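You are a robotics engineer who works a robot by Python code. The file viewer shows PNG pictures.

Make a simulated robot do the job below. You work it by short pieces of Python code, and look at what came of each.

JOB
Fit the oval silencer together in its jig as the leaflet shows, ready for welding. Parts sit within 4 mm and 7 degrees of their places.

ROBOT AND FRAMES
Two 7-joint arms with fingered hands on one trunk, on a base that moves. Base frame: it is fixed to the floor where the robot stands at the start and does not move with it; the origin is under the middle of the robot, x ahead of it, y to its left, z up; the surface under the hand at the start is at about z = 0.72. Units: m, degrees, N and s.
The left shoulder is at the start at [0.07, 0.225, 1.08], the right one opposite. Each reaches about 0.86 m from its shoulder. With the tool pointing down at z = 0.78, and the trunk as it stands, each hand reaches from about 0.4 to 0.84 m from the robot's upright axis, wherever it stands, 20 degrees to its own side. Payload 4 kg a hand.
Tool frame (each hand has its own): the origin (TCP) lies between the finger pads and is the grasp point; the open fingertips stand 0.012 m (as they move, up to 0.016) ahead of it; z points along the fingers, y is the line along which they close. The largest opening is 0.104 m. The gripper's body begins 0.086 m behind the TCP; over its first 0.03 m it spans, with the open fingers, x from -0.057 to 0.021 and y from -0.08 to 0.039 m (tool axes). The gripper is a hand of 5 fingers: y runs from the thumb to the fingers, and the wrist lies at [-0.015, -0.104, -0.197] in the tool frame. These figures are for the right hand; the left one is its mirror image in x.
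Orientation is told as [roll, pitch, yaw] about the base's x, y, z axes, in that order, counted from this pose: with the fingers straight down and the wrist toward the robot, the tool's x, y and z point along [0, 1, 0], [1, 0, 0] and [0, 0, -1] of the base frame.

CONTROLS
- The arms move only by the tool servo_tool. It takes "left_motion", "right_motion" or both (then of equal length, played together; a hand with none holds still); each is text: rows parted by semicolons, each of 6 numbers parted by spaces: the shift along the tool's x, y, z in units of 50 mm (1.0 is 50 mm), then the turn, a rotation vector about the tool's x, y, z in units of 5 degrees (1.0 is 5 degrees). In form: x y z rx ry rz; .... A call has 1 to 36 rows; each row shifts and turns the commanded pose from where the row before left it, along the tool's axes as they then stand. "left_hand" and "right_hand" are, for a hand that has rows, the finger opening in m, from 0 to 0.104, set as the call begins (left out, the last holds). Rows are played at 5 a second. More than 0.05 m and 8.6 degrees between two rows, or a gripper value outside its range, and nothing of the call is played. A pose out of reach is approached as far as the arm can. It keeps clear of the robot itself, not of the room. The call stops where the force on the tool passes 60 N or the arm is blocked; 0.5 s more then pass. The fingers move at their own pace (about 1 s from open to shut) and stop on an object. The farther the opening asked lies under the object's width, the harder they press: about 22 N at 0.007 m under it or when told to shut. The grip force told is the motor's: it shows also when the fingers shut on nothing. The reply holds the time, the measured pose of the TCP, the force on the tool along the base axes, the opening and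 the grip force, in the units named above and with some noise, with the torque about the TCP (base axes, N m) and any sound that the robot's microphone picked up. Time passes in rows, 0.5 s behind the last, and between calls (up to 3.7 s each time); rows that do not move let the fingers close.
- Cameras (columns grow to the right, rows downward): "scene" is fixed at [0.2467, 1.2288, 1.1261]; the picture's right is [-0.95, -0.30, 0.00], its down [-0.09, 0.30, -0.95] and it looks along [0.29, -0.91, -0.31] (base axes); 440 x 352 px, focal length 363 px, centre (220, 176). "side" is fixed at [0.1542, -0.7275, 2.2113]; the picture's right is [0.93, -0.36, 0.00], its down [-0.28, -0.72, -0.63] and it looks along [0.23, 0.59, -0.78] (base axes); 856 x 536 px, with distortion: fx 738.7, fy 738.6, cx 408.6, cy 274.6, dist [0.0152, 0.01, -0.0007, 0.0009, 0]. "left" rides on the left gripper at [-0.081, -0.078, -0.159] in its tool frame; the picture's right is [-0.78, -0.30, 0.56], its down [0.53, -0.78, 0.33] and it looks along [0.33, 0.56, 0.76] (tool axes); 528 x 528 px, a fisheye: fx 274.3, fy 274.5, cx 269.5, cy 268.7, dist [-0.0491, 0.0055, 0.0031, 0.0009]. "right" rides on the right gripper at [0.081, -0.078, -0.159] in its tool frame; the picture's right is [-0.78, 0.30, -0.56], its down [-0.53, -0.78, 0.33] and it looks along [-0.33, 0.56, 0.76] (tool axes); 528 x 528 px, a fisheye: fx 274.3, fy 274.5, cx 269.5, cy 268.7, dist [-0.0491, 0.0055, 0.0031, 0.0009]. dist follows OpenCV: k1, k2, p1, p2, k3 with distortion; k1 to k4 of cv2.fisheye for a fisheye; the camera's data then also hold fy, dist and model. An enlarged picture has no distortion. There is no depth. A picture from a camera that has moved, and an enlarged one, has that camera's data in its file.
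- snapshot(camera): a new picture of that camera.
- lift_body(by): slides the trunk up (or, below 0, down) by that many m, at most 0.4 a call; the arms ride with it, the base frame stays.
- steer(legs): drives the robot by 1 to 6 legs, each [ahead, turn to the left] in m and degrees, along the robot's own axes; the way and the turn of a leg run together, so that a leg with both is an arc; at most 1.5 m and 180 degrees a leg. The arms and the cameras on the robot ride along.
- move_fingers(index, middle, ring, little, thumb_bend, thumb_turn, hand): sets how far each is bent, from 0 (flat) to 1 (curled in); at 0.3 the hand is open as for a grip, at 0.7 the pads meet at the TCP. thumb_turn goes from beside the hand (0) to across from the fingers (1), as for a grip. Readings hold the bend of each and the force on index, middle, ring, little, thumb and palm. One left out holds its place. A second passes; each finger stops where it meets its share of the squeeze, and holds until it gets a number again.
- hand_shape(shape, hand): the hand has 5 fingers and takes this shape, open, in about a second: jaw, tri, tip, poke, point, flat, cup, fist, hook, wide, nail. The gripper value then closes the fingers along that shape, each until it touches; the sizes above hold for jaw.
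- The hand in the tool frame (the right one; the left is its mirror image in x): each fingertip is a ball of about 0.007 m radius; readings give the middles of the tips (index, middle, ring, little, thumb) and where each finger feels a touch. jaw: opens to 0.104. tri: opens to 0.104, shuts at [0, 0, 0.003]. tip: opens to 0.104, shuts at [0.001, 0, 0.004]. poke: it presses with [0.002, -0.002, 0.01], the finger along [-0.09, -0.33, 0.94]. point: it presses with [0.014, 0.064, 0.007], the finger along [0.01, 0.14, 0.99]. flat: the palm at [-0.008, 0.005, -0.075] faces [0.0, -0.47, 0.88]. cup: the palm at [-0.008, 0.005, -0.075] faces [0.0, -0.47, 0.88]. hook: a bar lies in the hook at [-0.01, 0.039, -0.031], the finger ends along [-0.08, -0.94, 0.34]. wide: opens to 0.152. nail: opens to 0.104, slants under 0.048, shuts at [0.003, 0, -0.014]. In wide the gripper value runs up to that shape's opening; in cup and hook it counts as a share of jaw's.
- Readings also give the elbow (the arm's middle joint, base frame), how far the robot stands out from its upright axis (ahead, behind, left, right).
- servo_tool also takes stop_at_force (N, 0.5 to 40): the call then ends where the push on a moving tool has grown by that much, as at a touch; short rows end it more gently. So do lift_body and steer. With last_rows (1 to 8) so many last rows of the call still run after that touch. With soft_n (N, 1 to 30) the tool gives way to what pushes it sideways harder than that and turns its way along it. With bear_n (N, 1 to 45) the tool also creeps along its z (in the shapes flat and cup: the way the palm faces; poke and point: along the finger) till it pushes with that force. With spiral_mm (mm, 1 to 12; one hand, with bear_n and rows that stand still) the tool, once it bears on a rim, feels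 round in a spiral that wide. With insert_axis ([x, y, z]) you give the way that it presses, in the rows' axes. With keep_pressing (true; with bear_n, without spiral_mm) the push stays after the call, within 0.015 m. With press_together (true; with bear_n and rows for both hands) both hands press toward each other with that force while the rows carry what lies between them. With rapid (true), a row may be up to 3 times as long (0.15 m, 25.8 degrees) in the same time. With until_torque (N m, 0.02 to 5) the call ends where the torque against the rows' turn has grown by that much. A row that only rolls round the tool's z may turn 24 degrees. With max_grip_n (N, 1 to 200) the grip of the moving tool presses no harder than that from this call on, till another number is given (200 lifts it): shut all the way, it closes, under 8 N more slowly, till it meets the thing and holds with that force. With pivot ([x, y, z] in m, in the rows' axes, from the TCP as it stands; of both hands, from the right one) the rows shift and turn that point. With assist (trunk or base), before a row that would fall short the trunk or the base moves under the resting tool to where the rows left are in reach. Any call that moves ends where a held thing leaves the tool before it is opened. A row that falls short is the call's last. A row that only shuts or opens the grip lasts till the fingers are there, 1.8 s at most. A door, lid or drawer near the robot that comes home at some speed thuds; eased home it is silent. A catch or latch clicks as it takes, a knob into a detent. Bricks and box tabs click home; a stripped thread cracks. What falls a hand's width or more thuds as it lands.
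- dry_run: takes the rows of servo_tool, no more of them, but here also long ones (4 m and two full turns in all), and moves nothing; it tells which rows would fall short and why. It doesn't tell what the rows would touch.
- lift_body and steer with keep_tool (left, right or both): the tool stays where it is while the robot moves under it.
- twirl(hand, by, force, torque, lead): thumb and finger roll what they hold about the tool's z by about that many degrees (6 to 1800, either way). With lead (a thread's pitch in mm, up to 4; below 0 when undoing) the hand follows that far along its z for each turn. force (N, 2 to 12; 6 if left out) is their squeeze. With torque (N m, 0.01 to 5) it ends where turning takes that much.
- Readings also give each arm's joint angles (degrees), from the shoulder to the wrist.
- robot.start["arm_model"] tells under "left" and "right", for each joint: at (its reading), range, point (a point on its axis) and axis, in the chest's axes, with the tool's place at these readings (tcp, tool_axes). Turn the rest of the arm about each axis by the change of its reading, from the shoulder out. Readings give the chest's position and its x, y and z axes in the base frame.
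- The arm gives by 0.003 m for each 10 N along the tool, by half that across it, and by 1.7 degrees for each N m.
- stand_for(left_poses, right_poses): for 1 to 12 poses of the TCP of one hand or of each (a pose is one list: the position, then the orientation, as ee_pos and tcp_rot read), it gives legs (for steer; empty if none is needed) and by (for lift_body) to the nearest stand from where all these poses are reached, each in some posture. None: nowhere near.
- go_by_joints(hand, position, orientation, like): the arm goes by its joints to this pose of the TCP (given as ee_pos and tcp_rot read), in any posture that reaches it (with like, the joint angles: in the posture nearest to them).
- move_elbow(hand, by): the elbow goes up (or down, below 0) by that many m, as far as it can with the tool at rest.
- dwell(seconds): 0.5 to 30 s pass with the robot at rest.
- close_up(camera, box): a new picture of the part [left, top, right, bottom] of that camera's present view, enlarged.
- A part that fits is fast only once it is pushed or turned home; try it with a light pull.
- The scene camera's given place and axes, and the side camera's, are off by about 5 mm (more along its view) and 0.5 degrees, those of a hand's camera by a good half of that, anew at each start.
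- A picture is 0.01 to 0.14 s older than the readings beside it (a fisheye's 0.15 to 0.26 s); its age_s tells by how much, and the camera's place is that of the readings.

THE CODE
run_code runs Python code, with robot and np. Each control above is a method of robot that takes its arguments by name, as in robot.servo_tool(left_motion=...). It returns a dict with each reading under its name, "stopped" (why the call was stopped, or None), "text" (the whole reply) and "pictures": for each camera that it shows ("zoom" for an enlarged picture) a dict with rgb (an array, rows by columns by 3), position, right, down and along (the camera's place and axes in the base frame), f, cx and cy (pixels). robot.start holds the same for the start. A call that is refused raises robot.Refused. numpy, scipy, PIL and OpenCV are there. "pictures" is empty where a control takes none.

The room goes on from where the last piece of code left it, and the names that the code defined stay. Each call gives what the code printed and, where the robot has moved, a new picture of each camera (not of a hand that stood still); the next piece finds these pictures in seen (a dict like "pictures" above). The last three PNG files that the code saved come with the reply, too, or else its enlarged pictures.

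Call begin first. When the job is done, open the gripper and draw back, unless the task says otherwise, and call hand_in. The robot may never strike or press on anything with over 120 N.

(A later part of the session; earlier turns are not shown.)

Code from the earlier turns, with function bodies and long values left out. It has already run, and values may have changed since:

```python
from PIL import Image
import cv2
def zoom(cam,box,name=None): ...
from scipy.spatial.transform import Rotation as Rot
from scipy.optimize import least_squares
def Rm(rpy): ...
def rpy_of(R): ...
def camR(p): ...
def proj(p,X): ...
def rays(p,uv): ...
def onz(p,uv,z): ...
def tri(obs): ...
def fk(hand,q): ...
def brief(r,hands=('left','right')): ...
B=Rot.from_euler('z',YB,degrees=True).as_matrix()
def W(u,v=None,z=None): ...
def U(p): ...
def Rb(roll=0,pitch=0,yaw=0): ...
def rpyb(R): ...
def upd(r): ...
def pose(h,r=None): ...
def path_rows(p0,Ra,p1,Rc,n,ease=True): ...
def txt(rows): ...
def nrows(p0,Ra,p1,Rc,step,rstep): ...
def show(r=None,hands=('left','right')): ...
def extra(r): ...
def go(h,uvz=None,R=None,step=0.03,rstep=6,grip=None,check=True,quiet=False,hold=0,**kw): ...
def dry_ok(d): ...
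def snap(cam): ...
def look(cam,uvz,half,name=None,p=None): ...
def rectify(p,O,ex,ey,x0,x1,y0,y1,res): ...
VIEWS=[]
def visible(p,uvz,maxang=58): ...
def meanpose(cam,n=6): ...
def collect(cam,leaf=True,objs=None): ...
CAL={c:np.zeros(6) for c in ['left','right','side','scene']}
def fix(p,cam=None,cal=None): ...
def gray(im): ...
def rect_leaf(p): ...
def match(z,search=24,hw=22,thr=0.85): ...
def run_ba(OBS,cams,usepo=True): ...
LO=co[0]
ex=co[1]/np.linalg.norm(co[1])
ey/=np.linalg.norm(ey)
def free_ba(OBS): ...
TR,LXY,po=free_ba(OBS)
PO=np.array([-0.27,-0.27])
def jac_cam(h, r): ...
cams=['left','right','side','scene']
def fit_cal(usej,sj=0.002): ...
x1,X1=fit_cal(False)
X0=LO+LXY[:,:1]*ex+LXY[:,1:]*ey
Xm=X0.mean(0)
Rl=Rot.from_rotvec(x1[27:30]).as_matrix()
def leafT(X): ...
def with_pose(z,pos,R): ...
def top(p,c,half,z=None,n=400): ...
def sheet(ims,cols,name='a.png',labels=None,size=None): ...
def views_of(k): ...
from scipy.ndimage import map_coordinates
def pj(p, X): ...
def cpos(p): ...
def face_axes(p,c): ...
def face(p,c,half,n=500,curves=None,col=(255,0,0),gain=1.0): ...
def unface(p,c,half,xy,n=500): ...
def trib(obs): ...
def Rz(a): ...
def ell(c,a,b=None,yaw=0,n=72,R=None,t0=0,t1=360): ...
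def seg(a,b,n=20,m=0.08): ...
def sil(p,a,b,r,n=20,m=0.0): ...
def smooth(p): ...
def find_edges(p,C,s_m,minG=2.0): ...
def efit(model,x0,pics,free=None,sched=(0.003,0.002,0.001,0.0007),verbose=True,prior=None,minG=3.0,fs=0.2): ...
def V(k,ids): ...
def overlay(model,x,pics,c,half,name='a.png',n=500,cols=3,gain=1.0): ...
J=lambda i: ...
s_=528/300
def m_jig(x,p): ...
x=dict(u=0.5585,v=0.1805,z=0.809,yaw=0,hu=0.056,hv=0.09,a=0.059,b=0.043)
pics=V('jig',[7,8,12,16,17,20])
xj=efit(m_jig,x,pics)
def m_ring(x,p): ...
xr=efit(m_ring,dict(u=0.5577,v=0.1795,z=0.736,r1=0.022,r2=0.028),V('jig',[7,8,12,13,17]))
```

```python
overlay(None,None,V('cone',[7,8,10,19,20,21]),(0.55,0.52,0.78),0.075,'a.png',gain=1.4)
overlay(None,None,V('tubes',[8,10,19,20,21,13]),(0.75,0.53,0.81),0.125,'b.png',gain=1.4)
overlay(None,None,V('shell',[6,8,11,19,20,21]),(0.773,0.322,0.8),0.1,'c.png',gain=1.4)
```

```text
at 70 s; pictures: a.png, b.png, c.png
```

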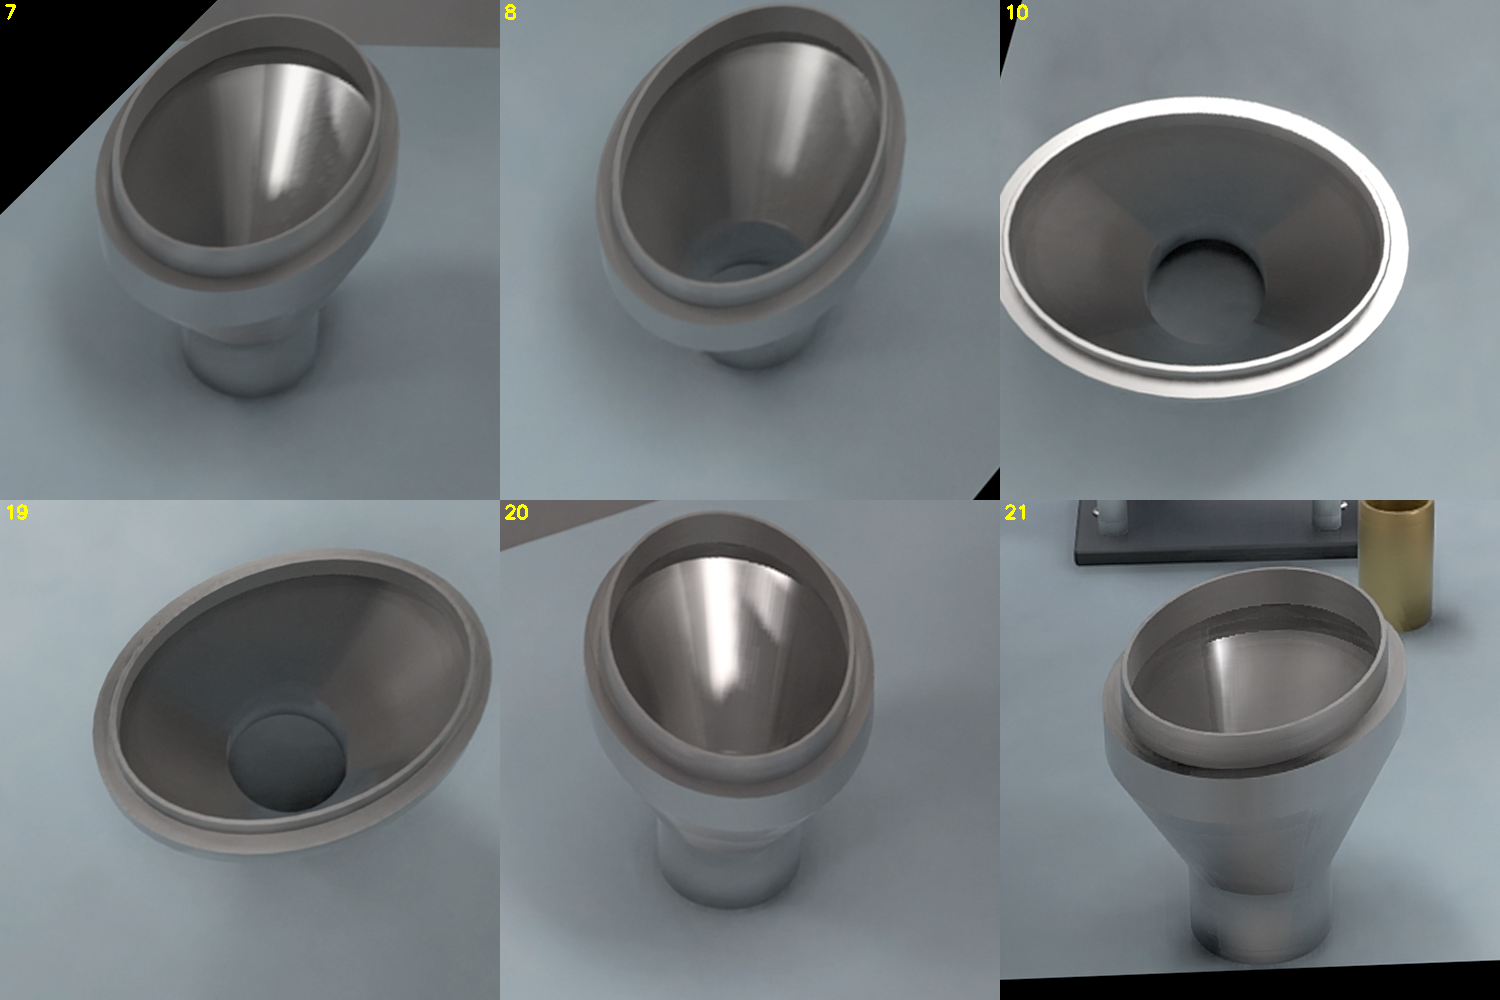

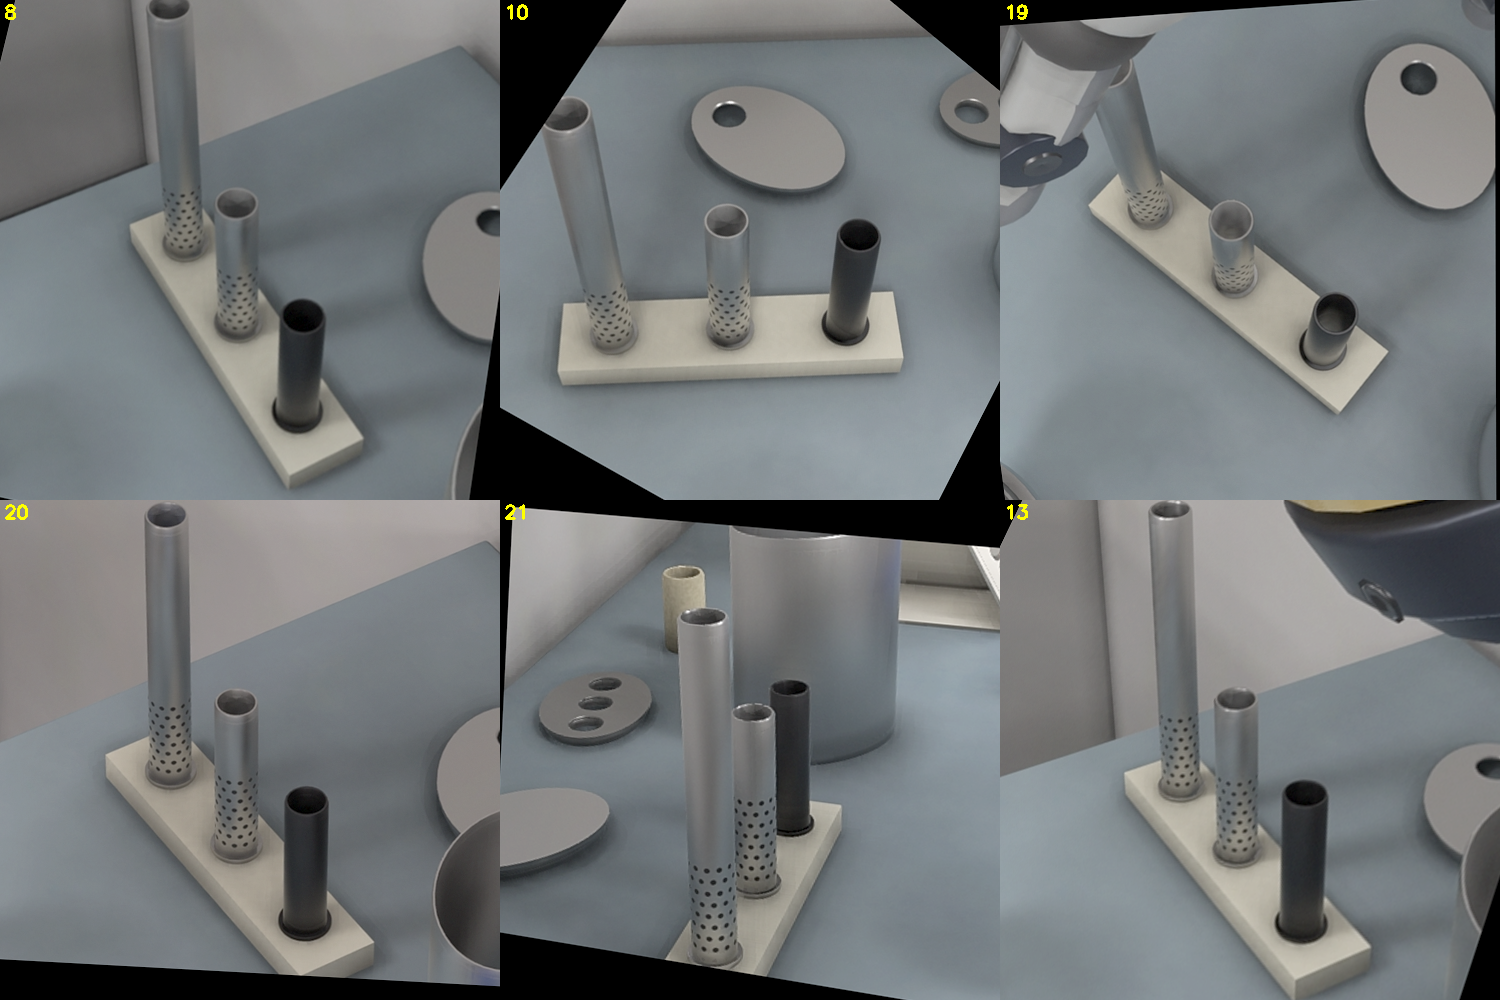

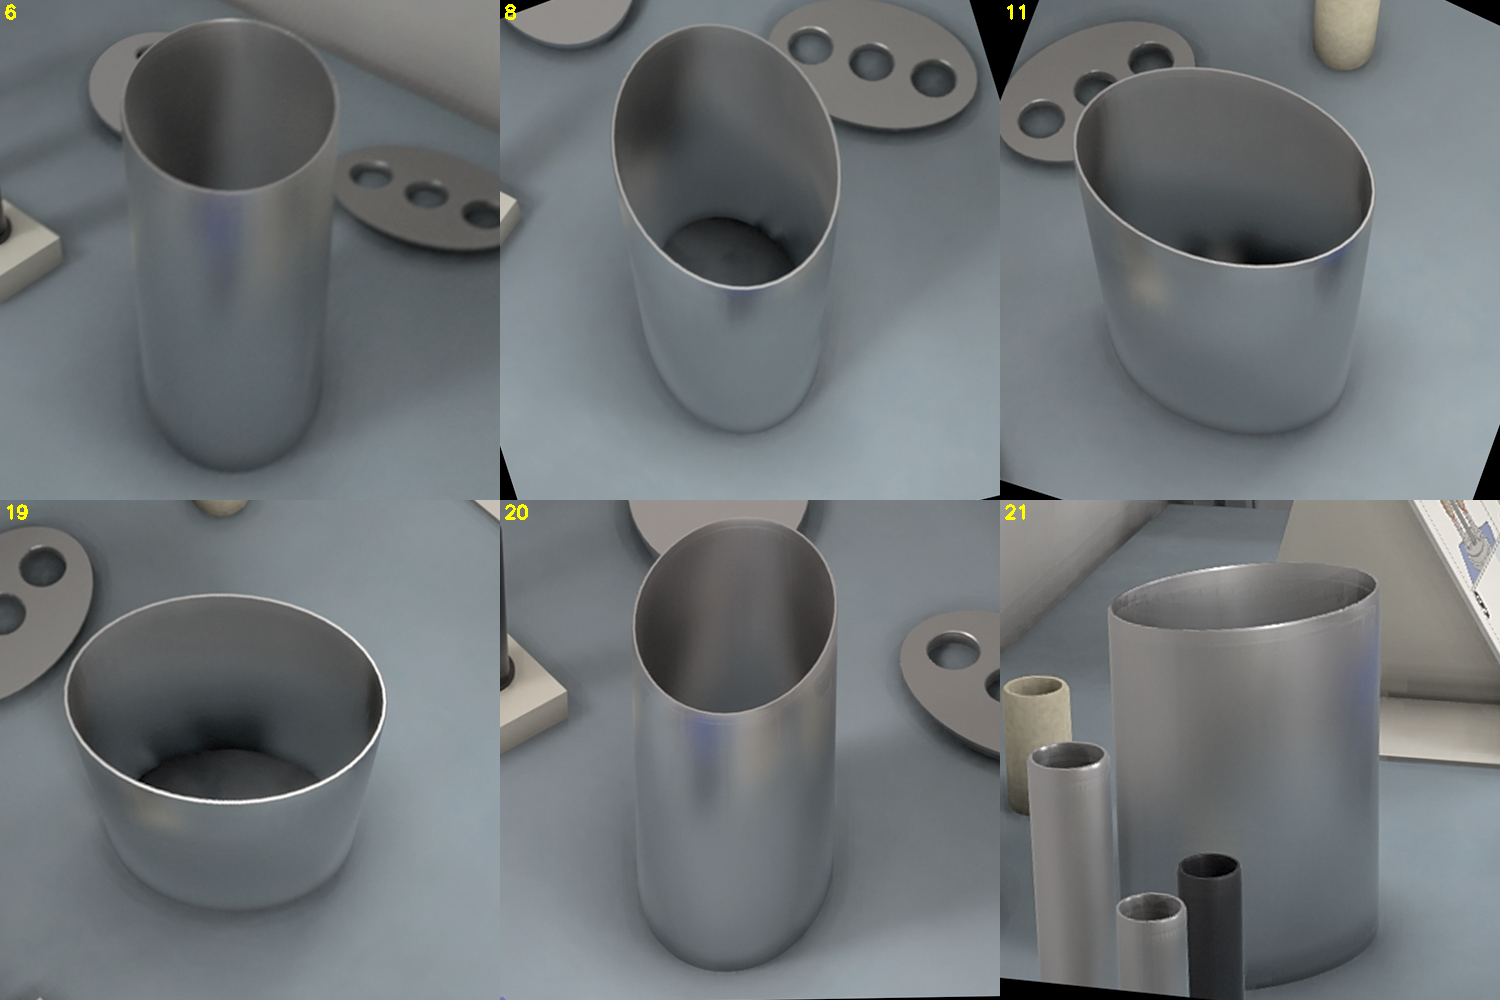

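```python
def cfit(model,x0,clicks,free=None):
    # clicks: list of (p, curve index, uv array)
    x=dict(x0); free=free or list(x)
    def res(v):
        y=dict(x); y.update(zip(free,v)); out=[]
        for p,ci,uv in clicks:
            c=pj(p,model(y,p)[ci]); a=c; b=np.roll(c,-1,0); d=b-a
            for q in uv:
                t=np.clip(((q-a)*d).sum(1)/(d*d).sum(1),0,1); e=q-(a+d*t[:,None]); i=np.argmin((e*e).sum(1))
                out.append((d[i,0]*e[i,1]-d[i,1]*e[i,0])/np.linalg.norm(d[i])/p['f']*np.linalg.norm(cpos(p)-model(y,p)[ci][0])*1000)
        return np.array(out)
    s=least_squares(res,[x[k] for k in free],x_scale='jac'); x.update(zip(free,s.x)); print('cfit',{k:round(float(x[k]),4) for k in free},round(s.fun.std(),2)); return x
def clk(k,i,c,half,pts,ci=0,n=500): 
    p=VIEWS[i]['fx'][k]; return (p,ci,np.array([unface(p,c,half,(a%n,b%n),n) for a,b in pts]))
def m_el(x,p): return [ell((x['u'],x['v'],x['z']),x['a'],x['b'],x['yaw'])]
c=(0.55,0.52,0.78)
xc=cfit(m_el,dict(u=0.55,v=0.52,z=0.815,a=0.053,b=0.037,yaw=45),[clk('cone',7,c,.075,[(113,175),(215,251),(380,105),(278,14)]),clk('cone',8,c,.075,[(612,180),(735,287),(887,120),(780,4)]),clk('cone',20,c,.075,[(607,640),(740,759),(853,640),(718,511)]),clk('cone',19,c,.075,[(1110,730),(1250,826),(1474,660),(1335,559)])])
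def m_el2(x,p): return [ell((x['u'],x['v'],x['z']),x['a'],x['b'],x['yaw']),ell((x['u'],x['v'],x['z']),x['a']-x['t'],x['b']-x['t'],x['yaw'])]
xc=efit(m_el2,dict(xc,t=0.0017),V('cone',[7,8,10,12,17,18,19,20]),sched=(0.001,0.0008,0.0006))
overlay(m_el2,xc,V('cone',[7,8,10,19,20,21]),(xc['u'],xc['v'],0.8),0.07,'a.png',gain=1.4)
c=(0.773,0.322,0.8)
xs=cfit(m_el,dict(u=0.773,v=0.322,z=0.865,a=0.053,b=0.037,yaw=45),[clk('shell',6,c,.1,[(123,105),(230,191),(338,105),(230,19)]),clk('shell',8,c,.1,[(613,135),(745,288),(839,175),(708,24)]),clk('shell',20,c,.1,[(634,625),(725,714),(836,607),(748,518)]),clk('shell',11,c,.1,[(1075,145),(1255,267),(1374,190),(1195,68)])])
xs=efit(m_el,xs,V('shell',[6,7,8,11,18,19,20]),sched=(0.001,0.0008,0.0006))
overlay(m_el,xs,V('shell',[6,8,11,19,20,21]),(xs['u'],xs['v'],0.84),0.07,'b.png',gain=1.4)
c=(0.75,0.53,0.81)
def tr(k,c,half,L,n=500): return trib([(VIEWS[i]['fx'][k],unface(VIEWS[i]['fx'][k],c,half,(a%n,b%n),n)) for i,a,b in L])
print(tr('tubes',c,.125,[(8,169,8),(10,567,113),(20,166,516),(13,1170,510)]),tr('tubes',c,.125,[(21,702,616),(10,567,113),(20,166,516)]))
print(tr('tubes',c,.125,[(8,236,203),(10,727,220),(20,236,702),(13,1236,698),(19,1232,220)]),tr('tubes',c,.125,[(21,753,712),(10,727,220),(20,236,702)]))
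print(tr('tubes',c,.125,[(8,303,315),(10,860,236),(20,306,800),(13,1305,793),(19,1336,313)]),tr('tubes',c,.125,[(21,790,688),(10,860,236),(20,306,800)]))
print('rack',tr('tubes',c,.125,[(8,363,437),(10,893,292),(20,374,941),(13,1370,943),(19,1388,351)]))
```

```text
cfit {'u': 0.5496, 'v': 0.5342, 'z': 0.817, 'a': 0.0529, 'b': 0.0367, 'yaw': 71.2443} 1.22
{'u': 0.5494, 'v': 0.5342, 'z': 0.8175, 'a': 0.0529, 'b': 0.0369, 'yaw': 73.1062, 't': 0.0016} | mad mm [(0.3, 133), (0.15, 123), (0.39, 109), (0.14, 133), (0.15, 134), (0.38, 107), (0.31, 91), (0.18, 124)]
cfit {'u': 0.7735, 'v': 0.3322, 'z': 0.8687, 'a': 0.0548, 'b': 0.0392, 'yaw': 43.2467} 0.29
{'u': 0.774, 'v': 0.3326, 'z': 0.8687, 'a': 0.0547, 'b': 0.0388, 'yaw': 42.0824} | mad mm [(0.32, 72), (0.25, 72), (0.13, 70), (0.11, 72), (0.15, 72), (0.22, 72), (0.17, 71)]
(array([0.748 , 0.6049, 0.9104]), [0.5, 1.2, 0.3, 0.4]) (array([0.7476, 0.6046, 0.9111]), [0.8, 1.1, 0.6])
(array([0.749 , 0.5411, 0.8352]), [0.7, 0.6, 0.6, 0.5, 1.0]) (array([0.747 , 0.54  , 0.8368]), [1.7, 1.6, 1.0])
(array([0.7489, 0.4762, 0.8199]), [0.2, 0.4, 0.3, 0.4, 0.9]) (array([0.7471, 0.4754, 0.8211]), [1.6, 1.0, 0.9])
rack (array([0.7709, 0.4464, 0.7357]), [0.4, 0.3, 0.8, 1.0, 0.8])
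at 70 s; pictures: a.png, b.png
```

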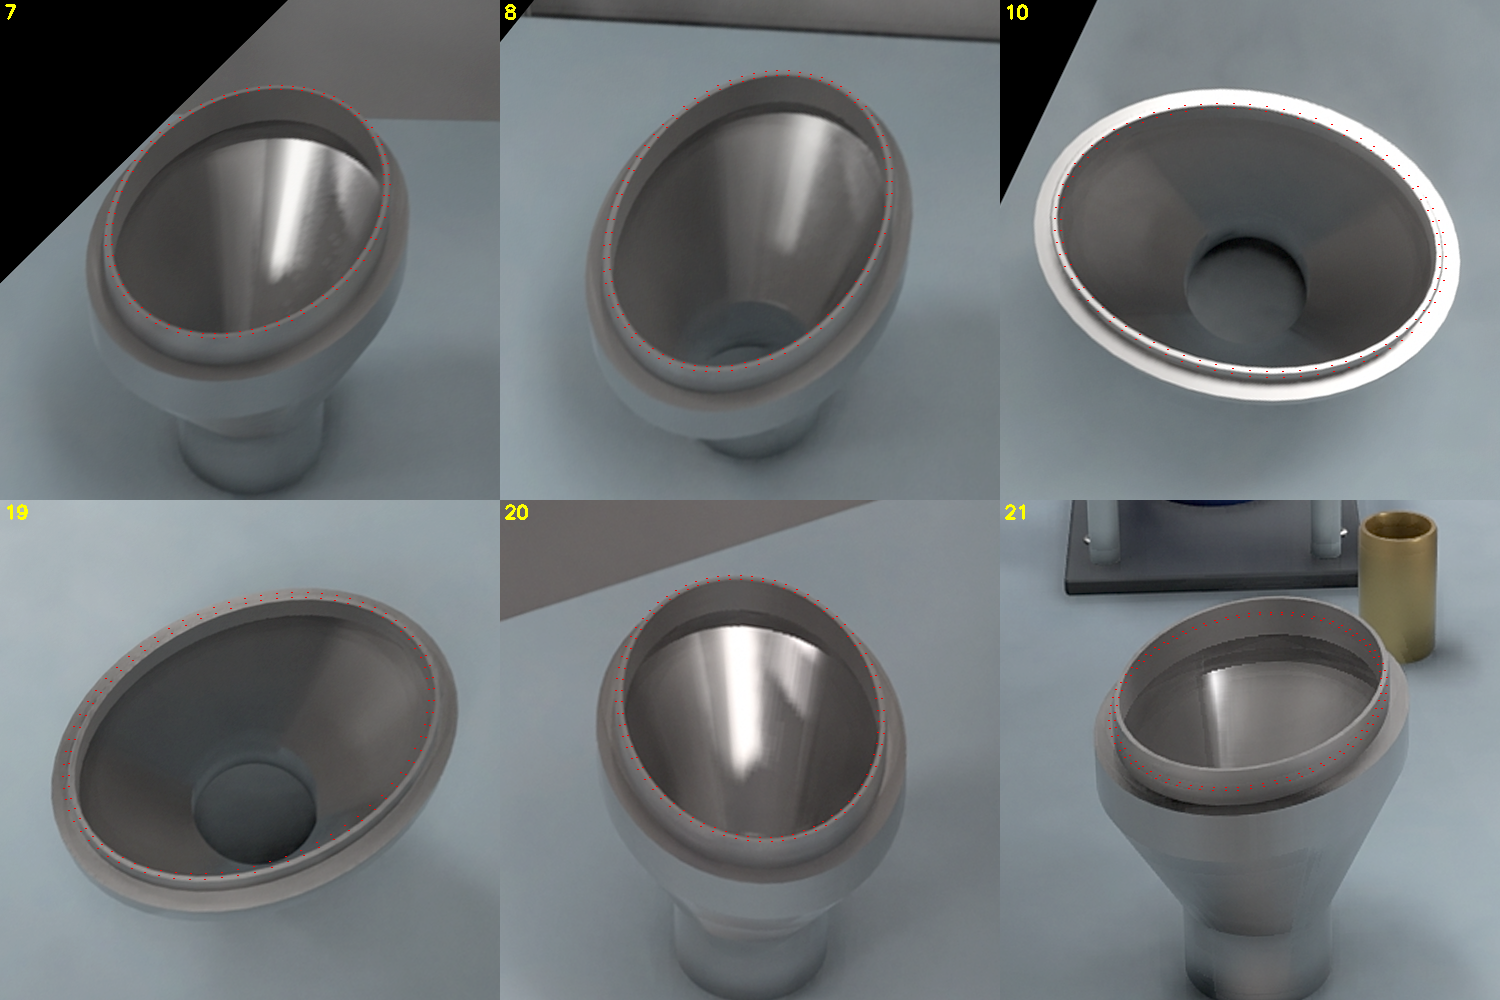

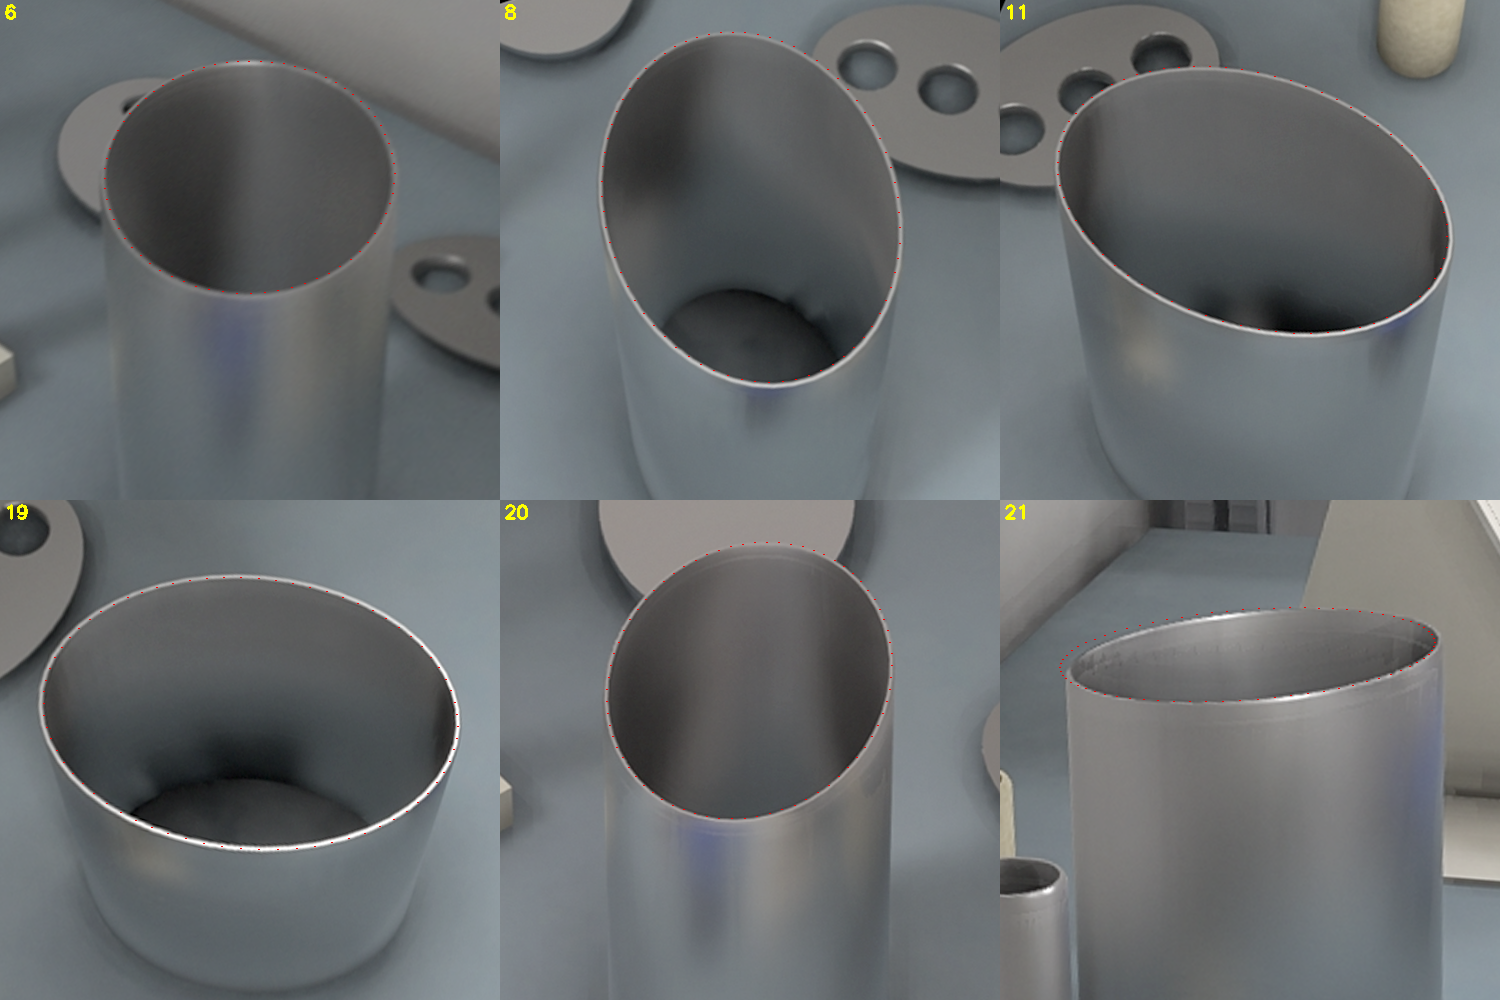

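```python
ims=[];lab=[]
for k,ids,c in [('bafA',[8,19,20],(0.928,0.34,0.728)),('cap',[10,19,20],(0.90,0.52,0.728)),('bafB',[1,4,20],(0.477,-0.183,0.728)),('band',[4,6,20],(0.555,-0.023,0.735))]:
    for p in V(k,ids): ims.append(top(p,c,0.08,n=400)); lab.append(k+str(p['vi']))
sheet(ims,3,'a.png',lab)
ims=[];lab=[]
for k,ids,c in [('slvA',[8,19,11,20,21],(0.905,0.209,0.75)),('slvB',[0,4,13,20,21],(0.59,-0.255,0.75)),('tip',[7,14,16,20,21],(0.489,0.315,0.75))]:
    for p in V(k,ids): ims.append(face(p,c,0.045,300)); lab.append(k+str(p['vi']))
sheet(ims,5,'b.png',lab)
ims=[];lab=[]
for k,ids,c in [('bafA',[21,5,6],(0.928,0.34,0.728)),('cap',[21,7,8],(0.90,0.52,0.728)),('bafB',[21,12,13],(0.477,-0.183,0.728))]:
    for p in V(k,ids): ims.append(face(p,c,0.0625,500,gain=1.3)[100:400]); lab.append(k+str(p['vi']))
sheet(ims,3,'c.png',lab)
```

```text
at 70 s; pictures: a.png, b.png, c.png
```

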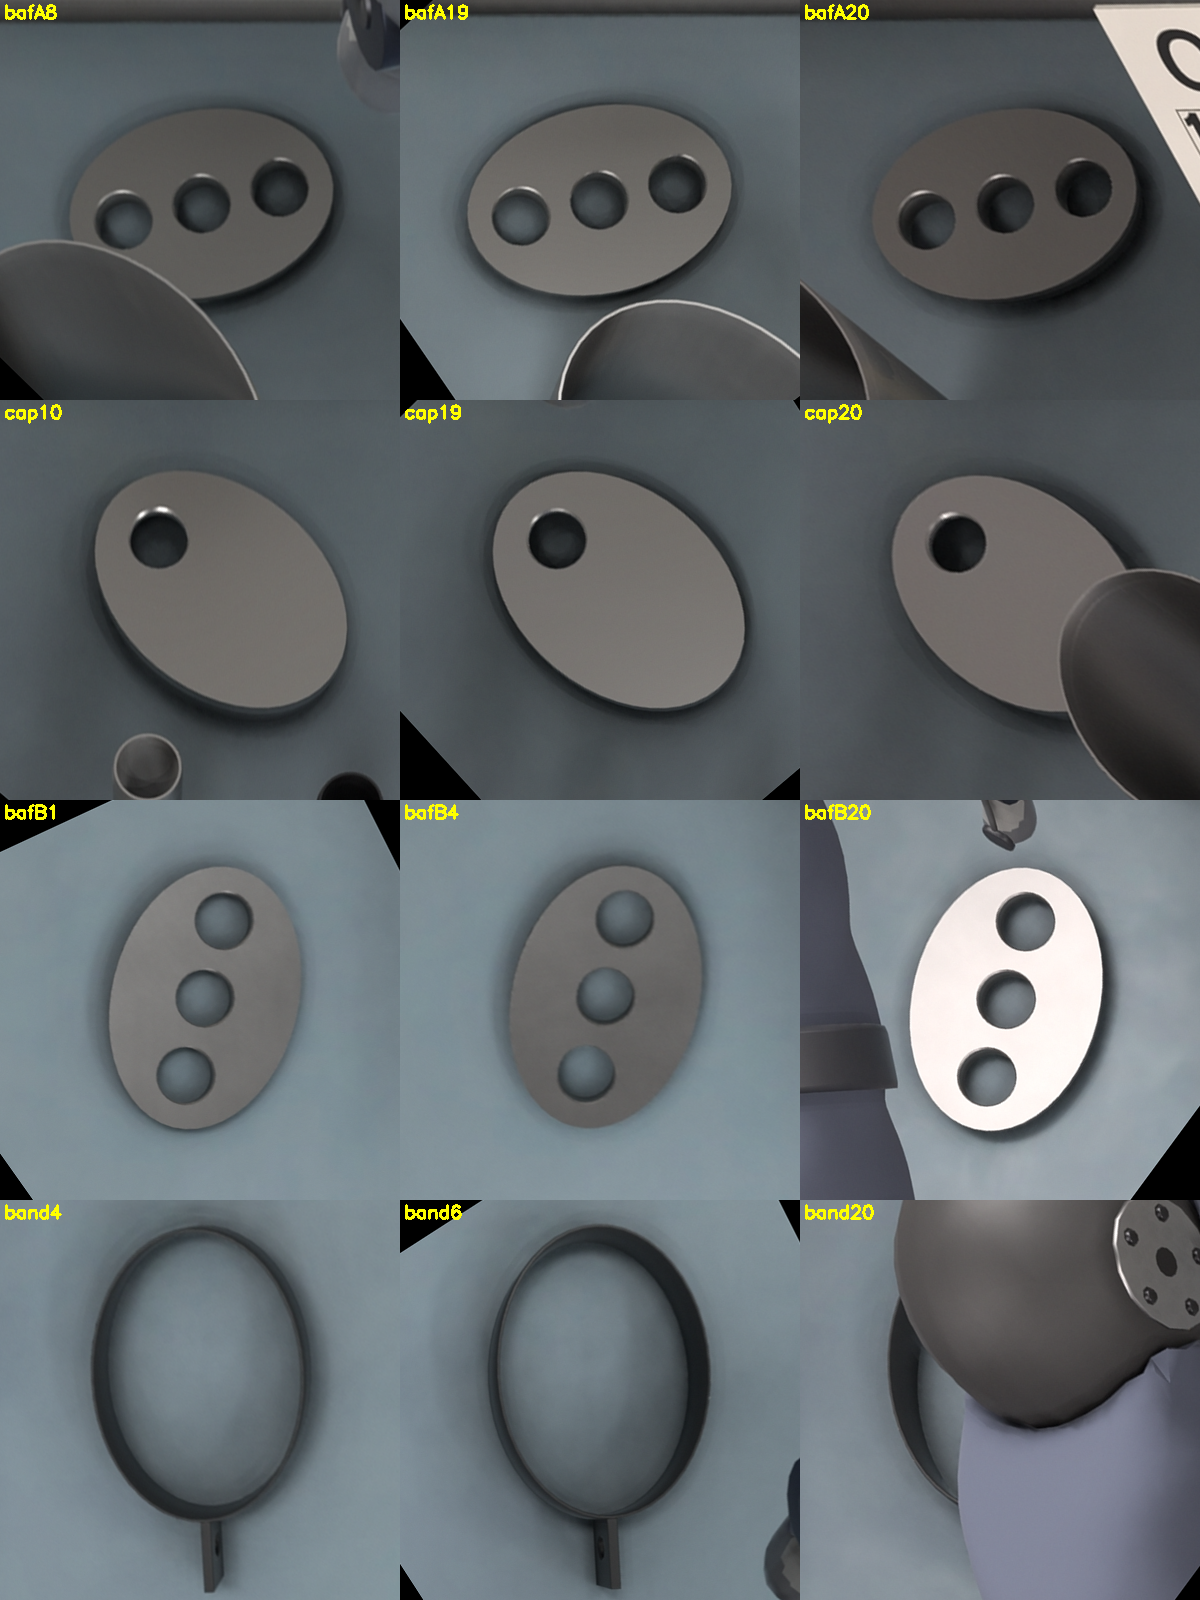

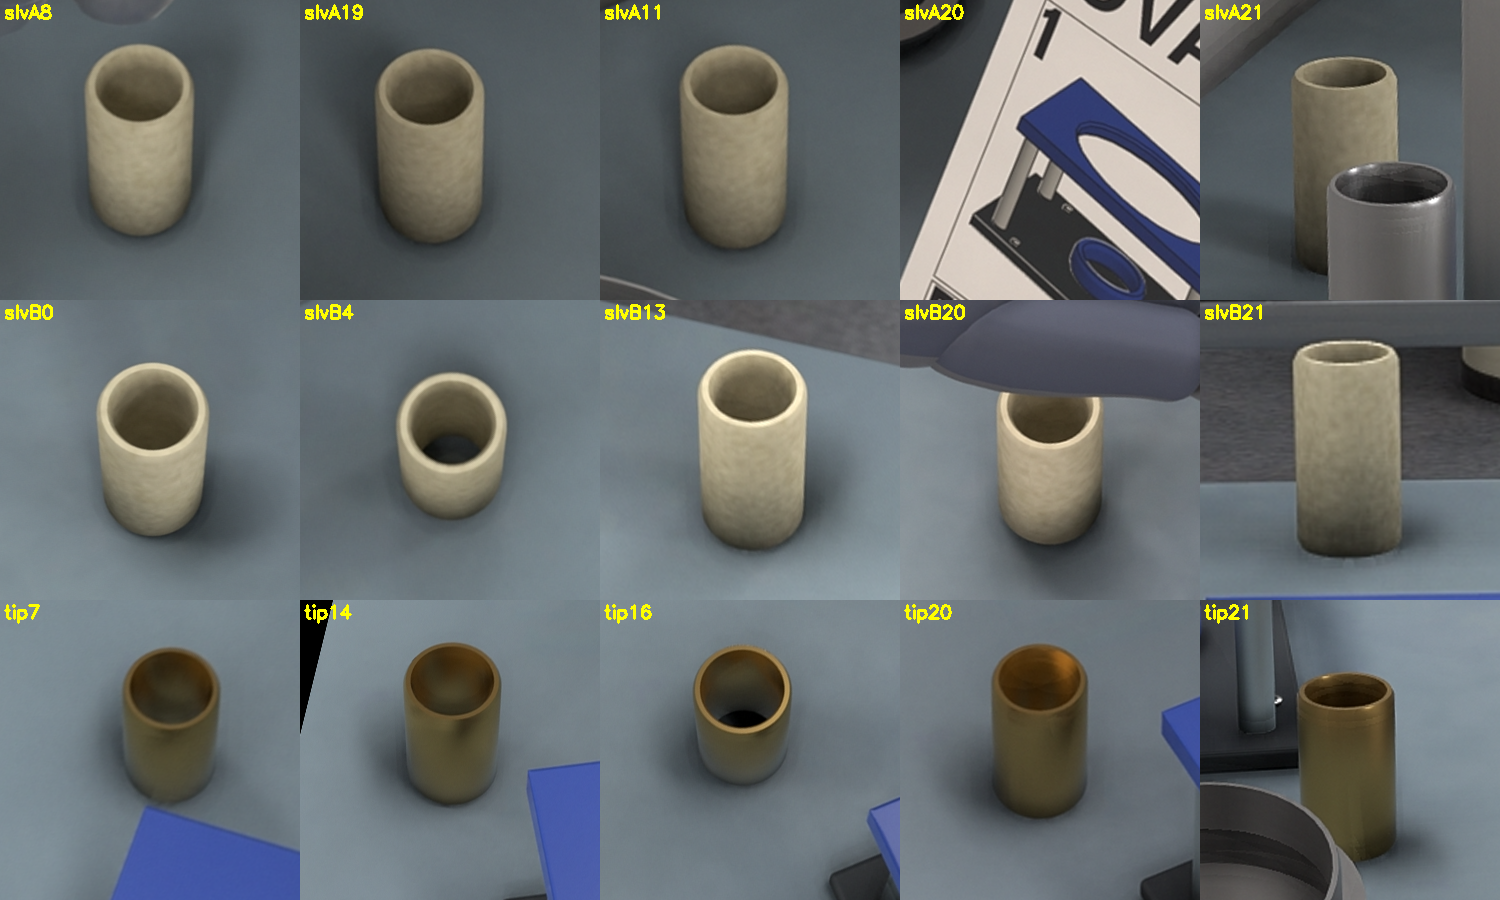

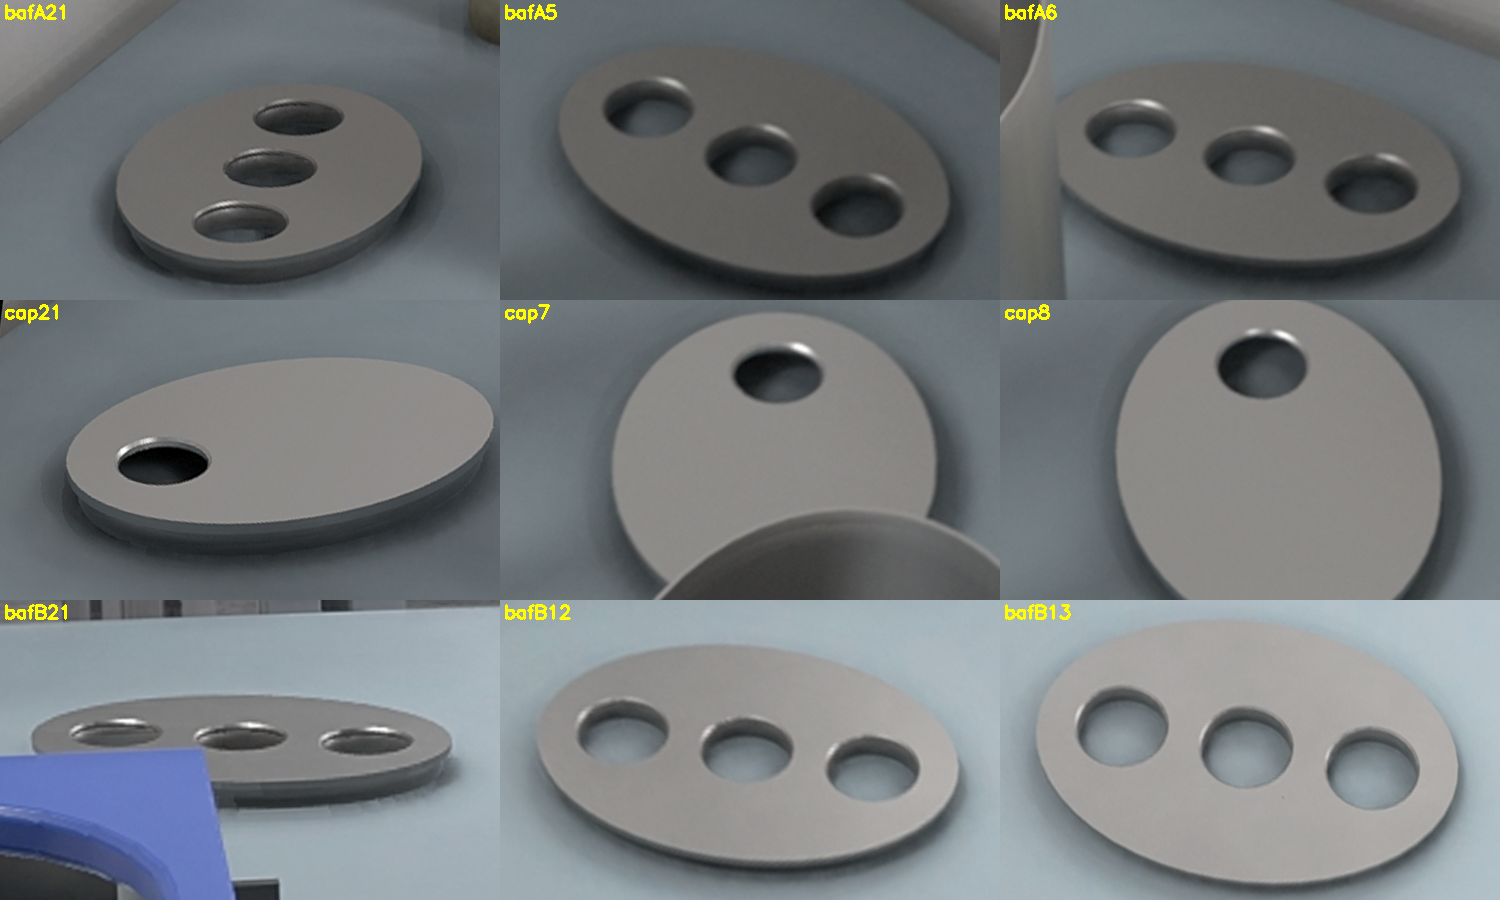

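```python
def m_baf(x,p):
    c=np.array([x['u'],x['v'],x['z']]); d=Rz(x['yaw'])@[x['pitch'],0,0]
    return [ell(c,x['a'],x['b'],x['yaw'])]+[ell(c+k*d,x['r'],n=30) for k in(-1,0,1)]
def m_cap(x,p):
    c=np.array([x['u'],x['v'],x['z']]); d=Rz(x['yaw'])@[x['pitch'],0,0]
    return [ell(c,x['a'],x['b'],x['yaw']),ell(c+d,x['r'],n=30)]
def m_band(x,p):
    c=np.array([x['u'],x['v'],x['z']]); R=Rz(x['yaw'])
    return [ell(c,x['a'],x['b'],x['yaw']),ell(c,x['a']-x['t'],x['b']-x['t'],x['yaw'])]+[seg(c+R@[x['a']+0.002,s*x['w'],0],c+R@[x['a']+0.027,s*x['w'],0],15) for s in(1,-1)]
def m_cyl(x,p):
    c=np.array([x['u'],x['v'],x['z']]); return [ell(c,x['ri'],n=40)]+sil(p,c-[0,0,0.004],c-[0,0,x['L']],x['ro'])
P={}
P['bafA']=efit(m_baf,dict(u=0.9268,v=0.3393,z=0.727,yaw=-78,a=0.0535,b=0.0375,r=0.0115,pitch=0.032),V('bafA',[5,6,7,8,18,19,20]),sched=(0.002,0.001,0.0007))
P['bafB']=efit(m_baf,dict(u=0.478,v=-0.185,z=0.727,yaw=-13.5,a=0.0535,b=0.0375,r=0.0115,pitch=0.032),V('bafB',[0,1,2,4,6,9,12,13,20]),sched=(0.002,0.001,0.0007))
P['cap']=efit(m_cap,dict(u=0.9035,v=0.5125,z=0.728,yaw=51,a=0.0555,b=0.0395,r=0.0115,pitch=0.032),V('cap',[7,8,10,11,19,20]),sched=(0.002,0.001,0.0007))
P['band']=efit(m_band,dict(u=0.5665,v=-0.022,z=0.737,yaw=-177,a=0.059,b=0.043,t=0.0015,w=0.002),V('band',[1,2,3,4,6,12,13,16]),sched=(0.0015,0.001,0.0007))
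P['slvA']=efit(m_cyl,dict(zip('uvz',tr('slvA',(0.905,0.209,0.75),0.045,[(8,139,84),(19,429,87),(11,734,80)],300)[0]),ri=0.0125,ro=0.0155,L=0.05),V('slvA',[8,19,11,12,7]),free=['u','v','z','ri','ro'],sched=(0.0015,0.001,0.0007))
P['slvB']=efit(m_cyl,dict(zip('uvz',tr('slvB',(0.59,-0.255,0.75),0.045,[(0,152,409),(4,452,421),(13,752,388)],300)[0]),ri=0.0125,ro=0.0155,L=0.05),V('slvB',[0,1,2,4,9,13,14]),free=['u','v','z','ri','ro'],sched=(0.0015,0.001,0.0007))
P['tip']=efit(m_cyl,dict(zip('uvz',tr('tip',(0.489,0.315,0.75),0.045,[(7,171,688),(14,452,681),(16,742,689),(20,1039,679)],300)[0]),ri=0.012,ro=0.014,L=0.04),V('tip',[7,8,11,14,16,17,20]),free=['u','v','z','ri','ro'],sched=(0.0015,0.001,0.0007))
for k,c,L in[('long',(0.748,0.6049,0.9104),0.16),('short',(0.749,0.5411,0.8352),0.085),('black',(0.7489,0.4762,0.8199),0.07)]:
    P[k]=efit(m_cyl,dict(zip('uvz',c),ri=0.009,ro=0.0105,L=L),V('tubes',[8,10,13,20]),free=['u','v','z','ri','ro'],sched=(0.0015,0.001,0.0007))
P['cone']=xc;P['shell']=xs
ims=[]
for k,ok,m,ids,h in[('bafA','bafA',m_baf,[8,19],.065),('bafB','bafB',m_baf,[4,12],.065),('cap','cap',m_cap,[10,8],.065),('band','band',m_band,[4,12],.09),('slvA','slvA',m_cyl,[8,19],.05),('slvB','slvB',m_cyl,[0,13],.05),('tip','tip',m_cyl,[7,16],.05),('long','tubes',m_cyl,[10,20],.04)]:
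    for p in V(ok,ids): ims.append(face(p,[P[k][a] for a in 'uvz'],h,400,m(P[k],p)))
sheet(ims,4)
```

```text
{'u': 0.9281, 'v': 0.3401, 'z': 0.7257, 'yaw': -78.1498, 'a': 0.0534, 'b': 0.0375, 'r': 0.0112, 'pitch': 0.032} | mad mm [(0.17, 147), (0.17, 150), (0.36, 149), (0.17, 149), (0.26, 150), (0.52, 110), (0.12, 159)]
{'u': 0.4779, 'v': -0.185, 'z': 0.7263, 'yaw': -13.941, 'a': 0.0534, 'b': 0.0375, 'r': 0.0117, 'pitch': 0.032} | mad mm [(0.18, 162), (0.11, 161), (0.23, 153), (0.21, 156), (0.11, 153), (0.23, 162), (0.19, 158), (0.14, 162), (0.19, 162)]
{'u': 0.9018, 'v': 0.5122, 'z': 0.7299, 'yaw': 50.6641, 'a': 0.056, 'b': 0.0401, 'r': 0.0111, 'pitch': 0.0312} | mad mm [(0.33, 82), (0.11, 102), (0.48, 102), (0.1, 98), (0.39, 46), (0.36, 80)]
{'u': 0.5664, 'v': -0.0227, 'z': 0.7369, 'yaw': -177.6196, 'a': 0.0583, 'b': 0.0428, 't': 0.0014, 'w': 0.0018} | mad mm [(0.35, 163), (0.28, 148), (0.39, 152), (0.3, 148), (0.23, 114), (0.17, 47), (0.17, 127), (0.42, 59)]
{'u': 0.9085, 'v': 0.2124, 'z': 0.7791, 'ri': 0.0126, 'ro': 0.0157} | mad mm [(0.19, 77), (0.46, 40), (0.11, 76), (0.25, 20), (0.09, 77)]
{'u': 0.5895, 'v': -0.2555, 'z': 0.7787, 'ri': 0.0126, 'ro': 0.0158} | mad mm [(0.06, 80), (0.04, 80), (0.01, 80), (0.1, 77), (0.08, 80), (0.14, 80), (0.01, 80)]
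{'u': 0.4914, 'v': 0.3273, 'z': 0.7691, 'ri': 0.0122, 'ro': 0.0143} | mad mm [(0.16, 79), (0.14, 75), (0.25, 80), (0.16, 78), (0.19, 78), (0.21, 71), (0.12, 70)]
{'u': 0.7482, 'v': 0.6061, 'z': 0.9103, 'ri': 0.0093, 'ro': 0.0108} | mad mm [(0.02, 78), (0.12, 64), (0.21, 80), (0.28, 80)]
{'u': 0.7485, 'v': 0.5414, 'z': 0.8349, 'ri': 0.0092, 'ro': 0.0109} | mad mm [(0.14, 78), (0.42, 73), (0.2, 79), (0.24, 78)]
{'u': 0.7488, 'v': 0.4766, 'z': 0.8198, 'ri': 0.0094, 'ro': 0.0106} | mad mm [(0.08, 80), (0.24, 72), (0.03, 80), (0.2, 80)]
at 70 s; pictures: a.png
```

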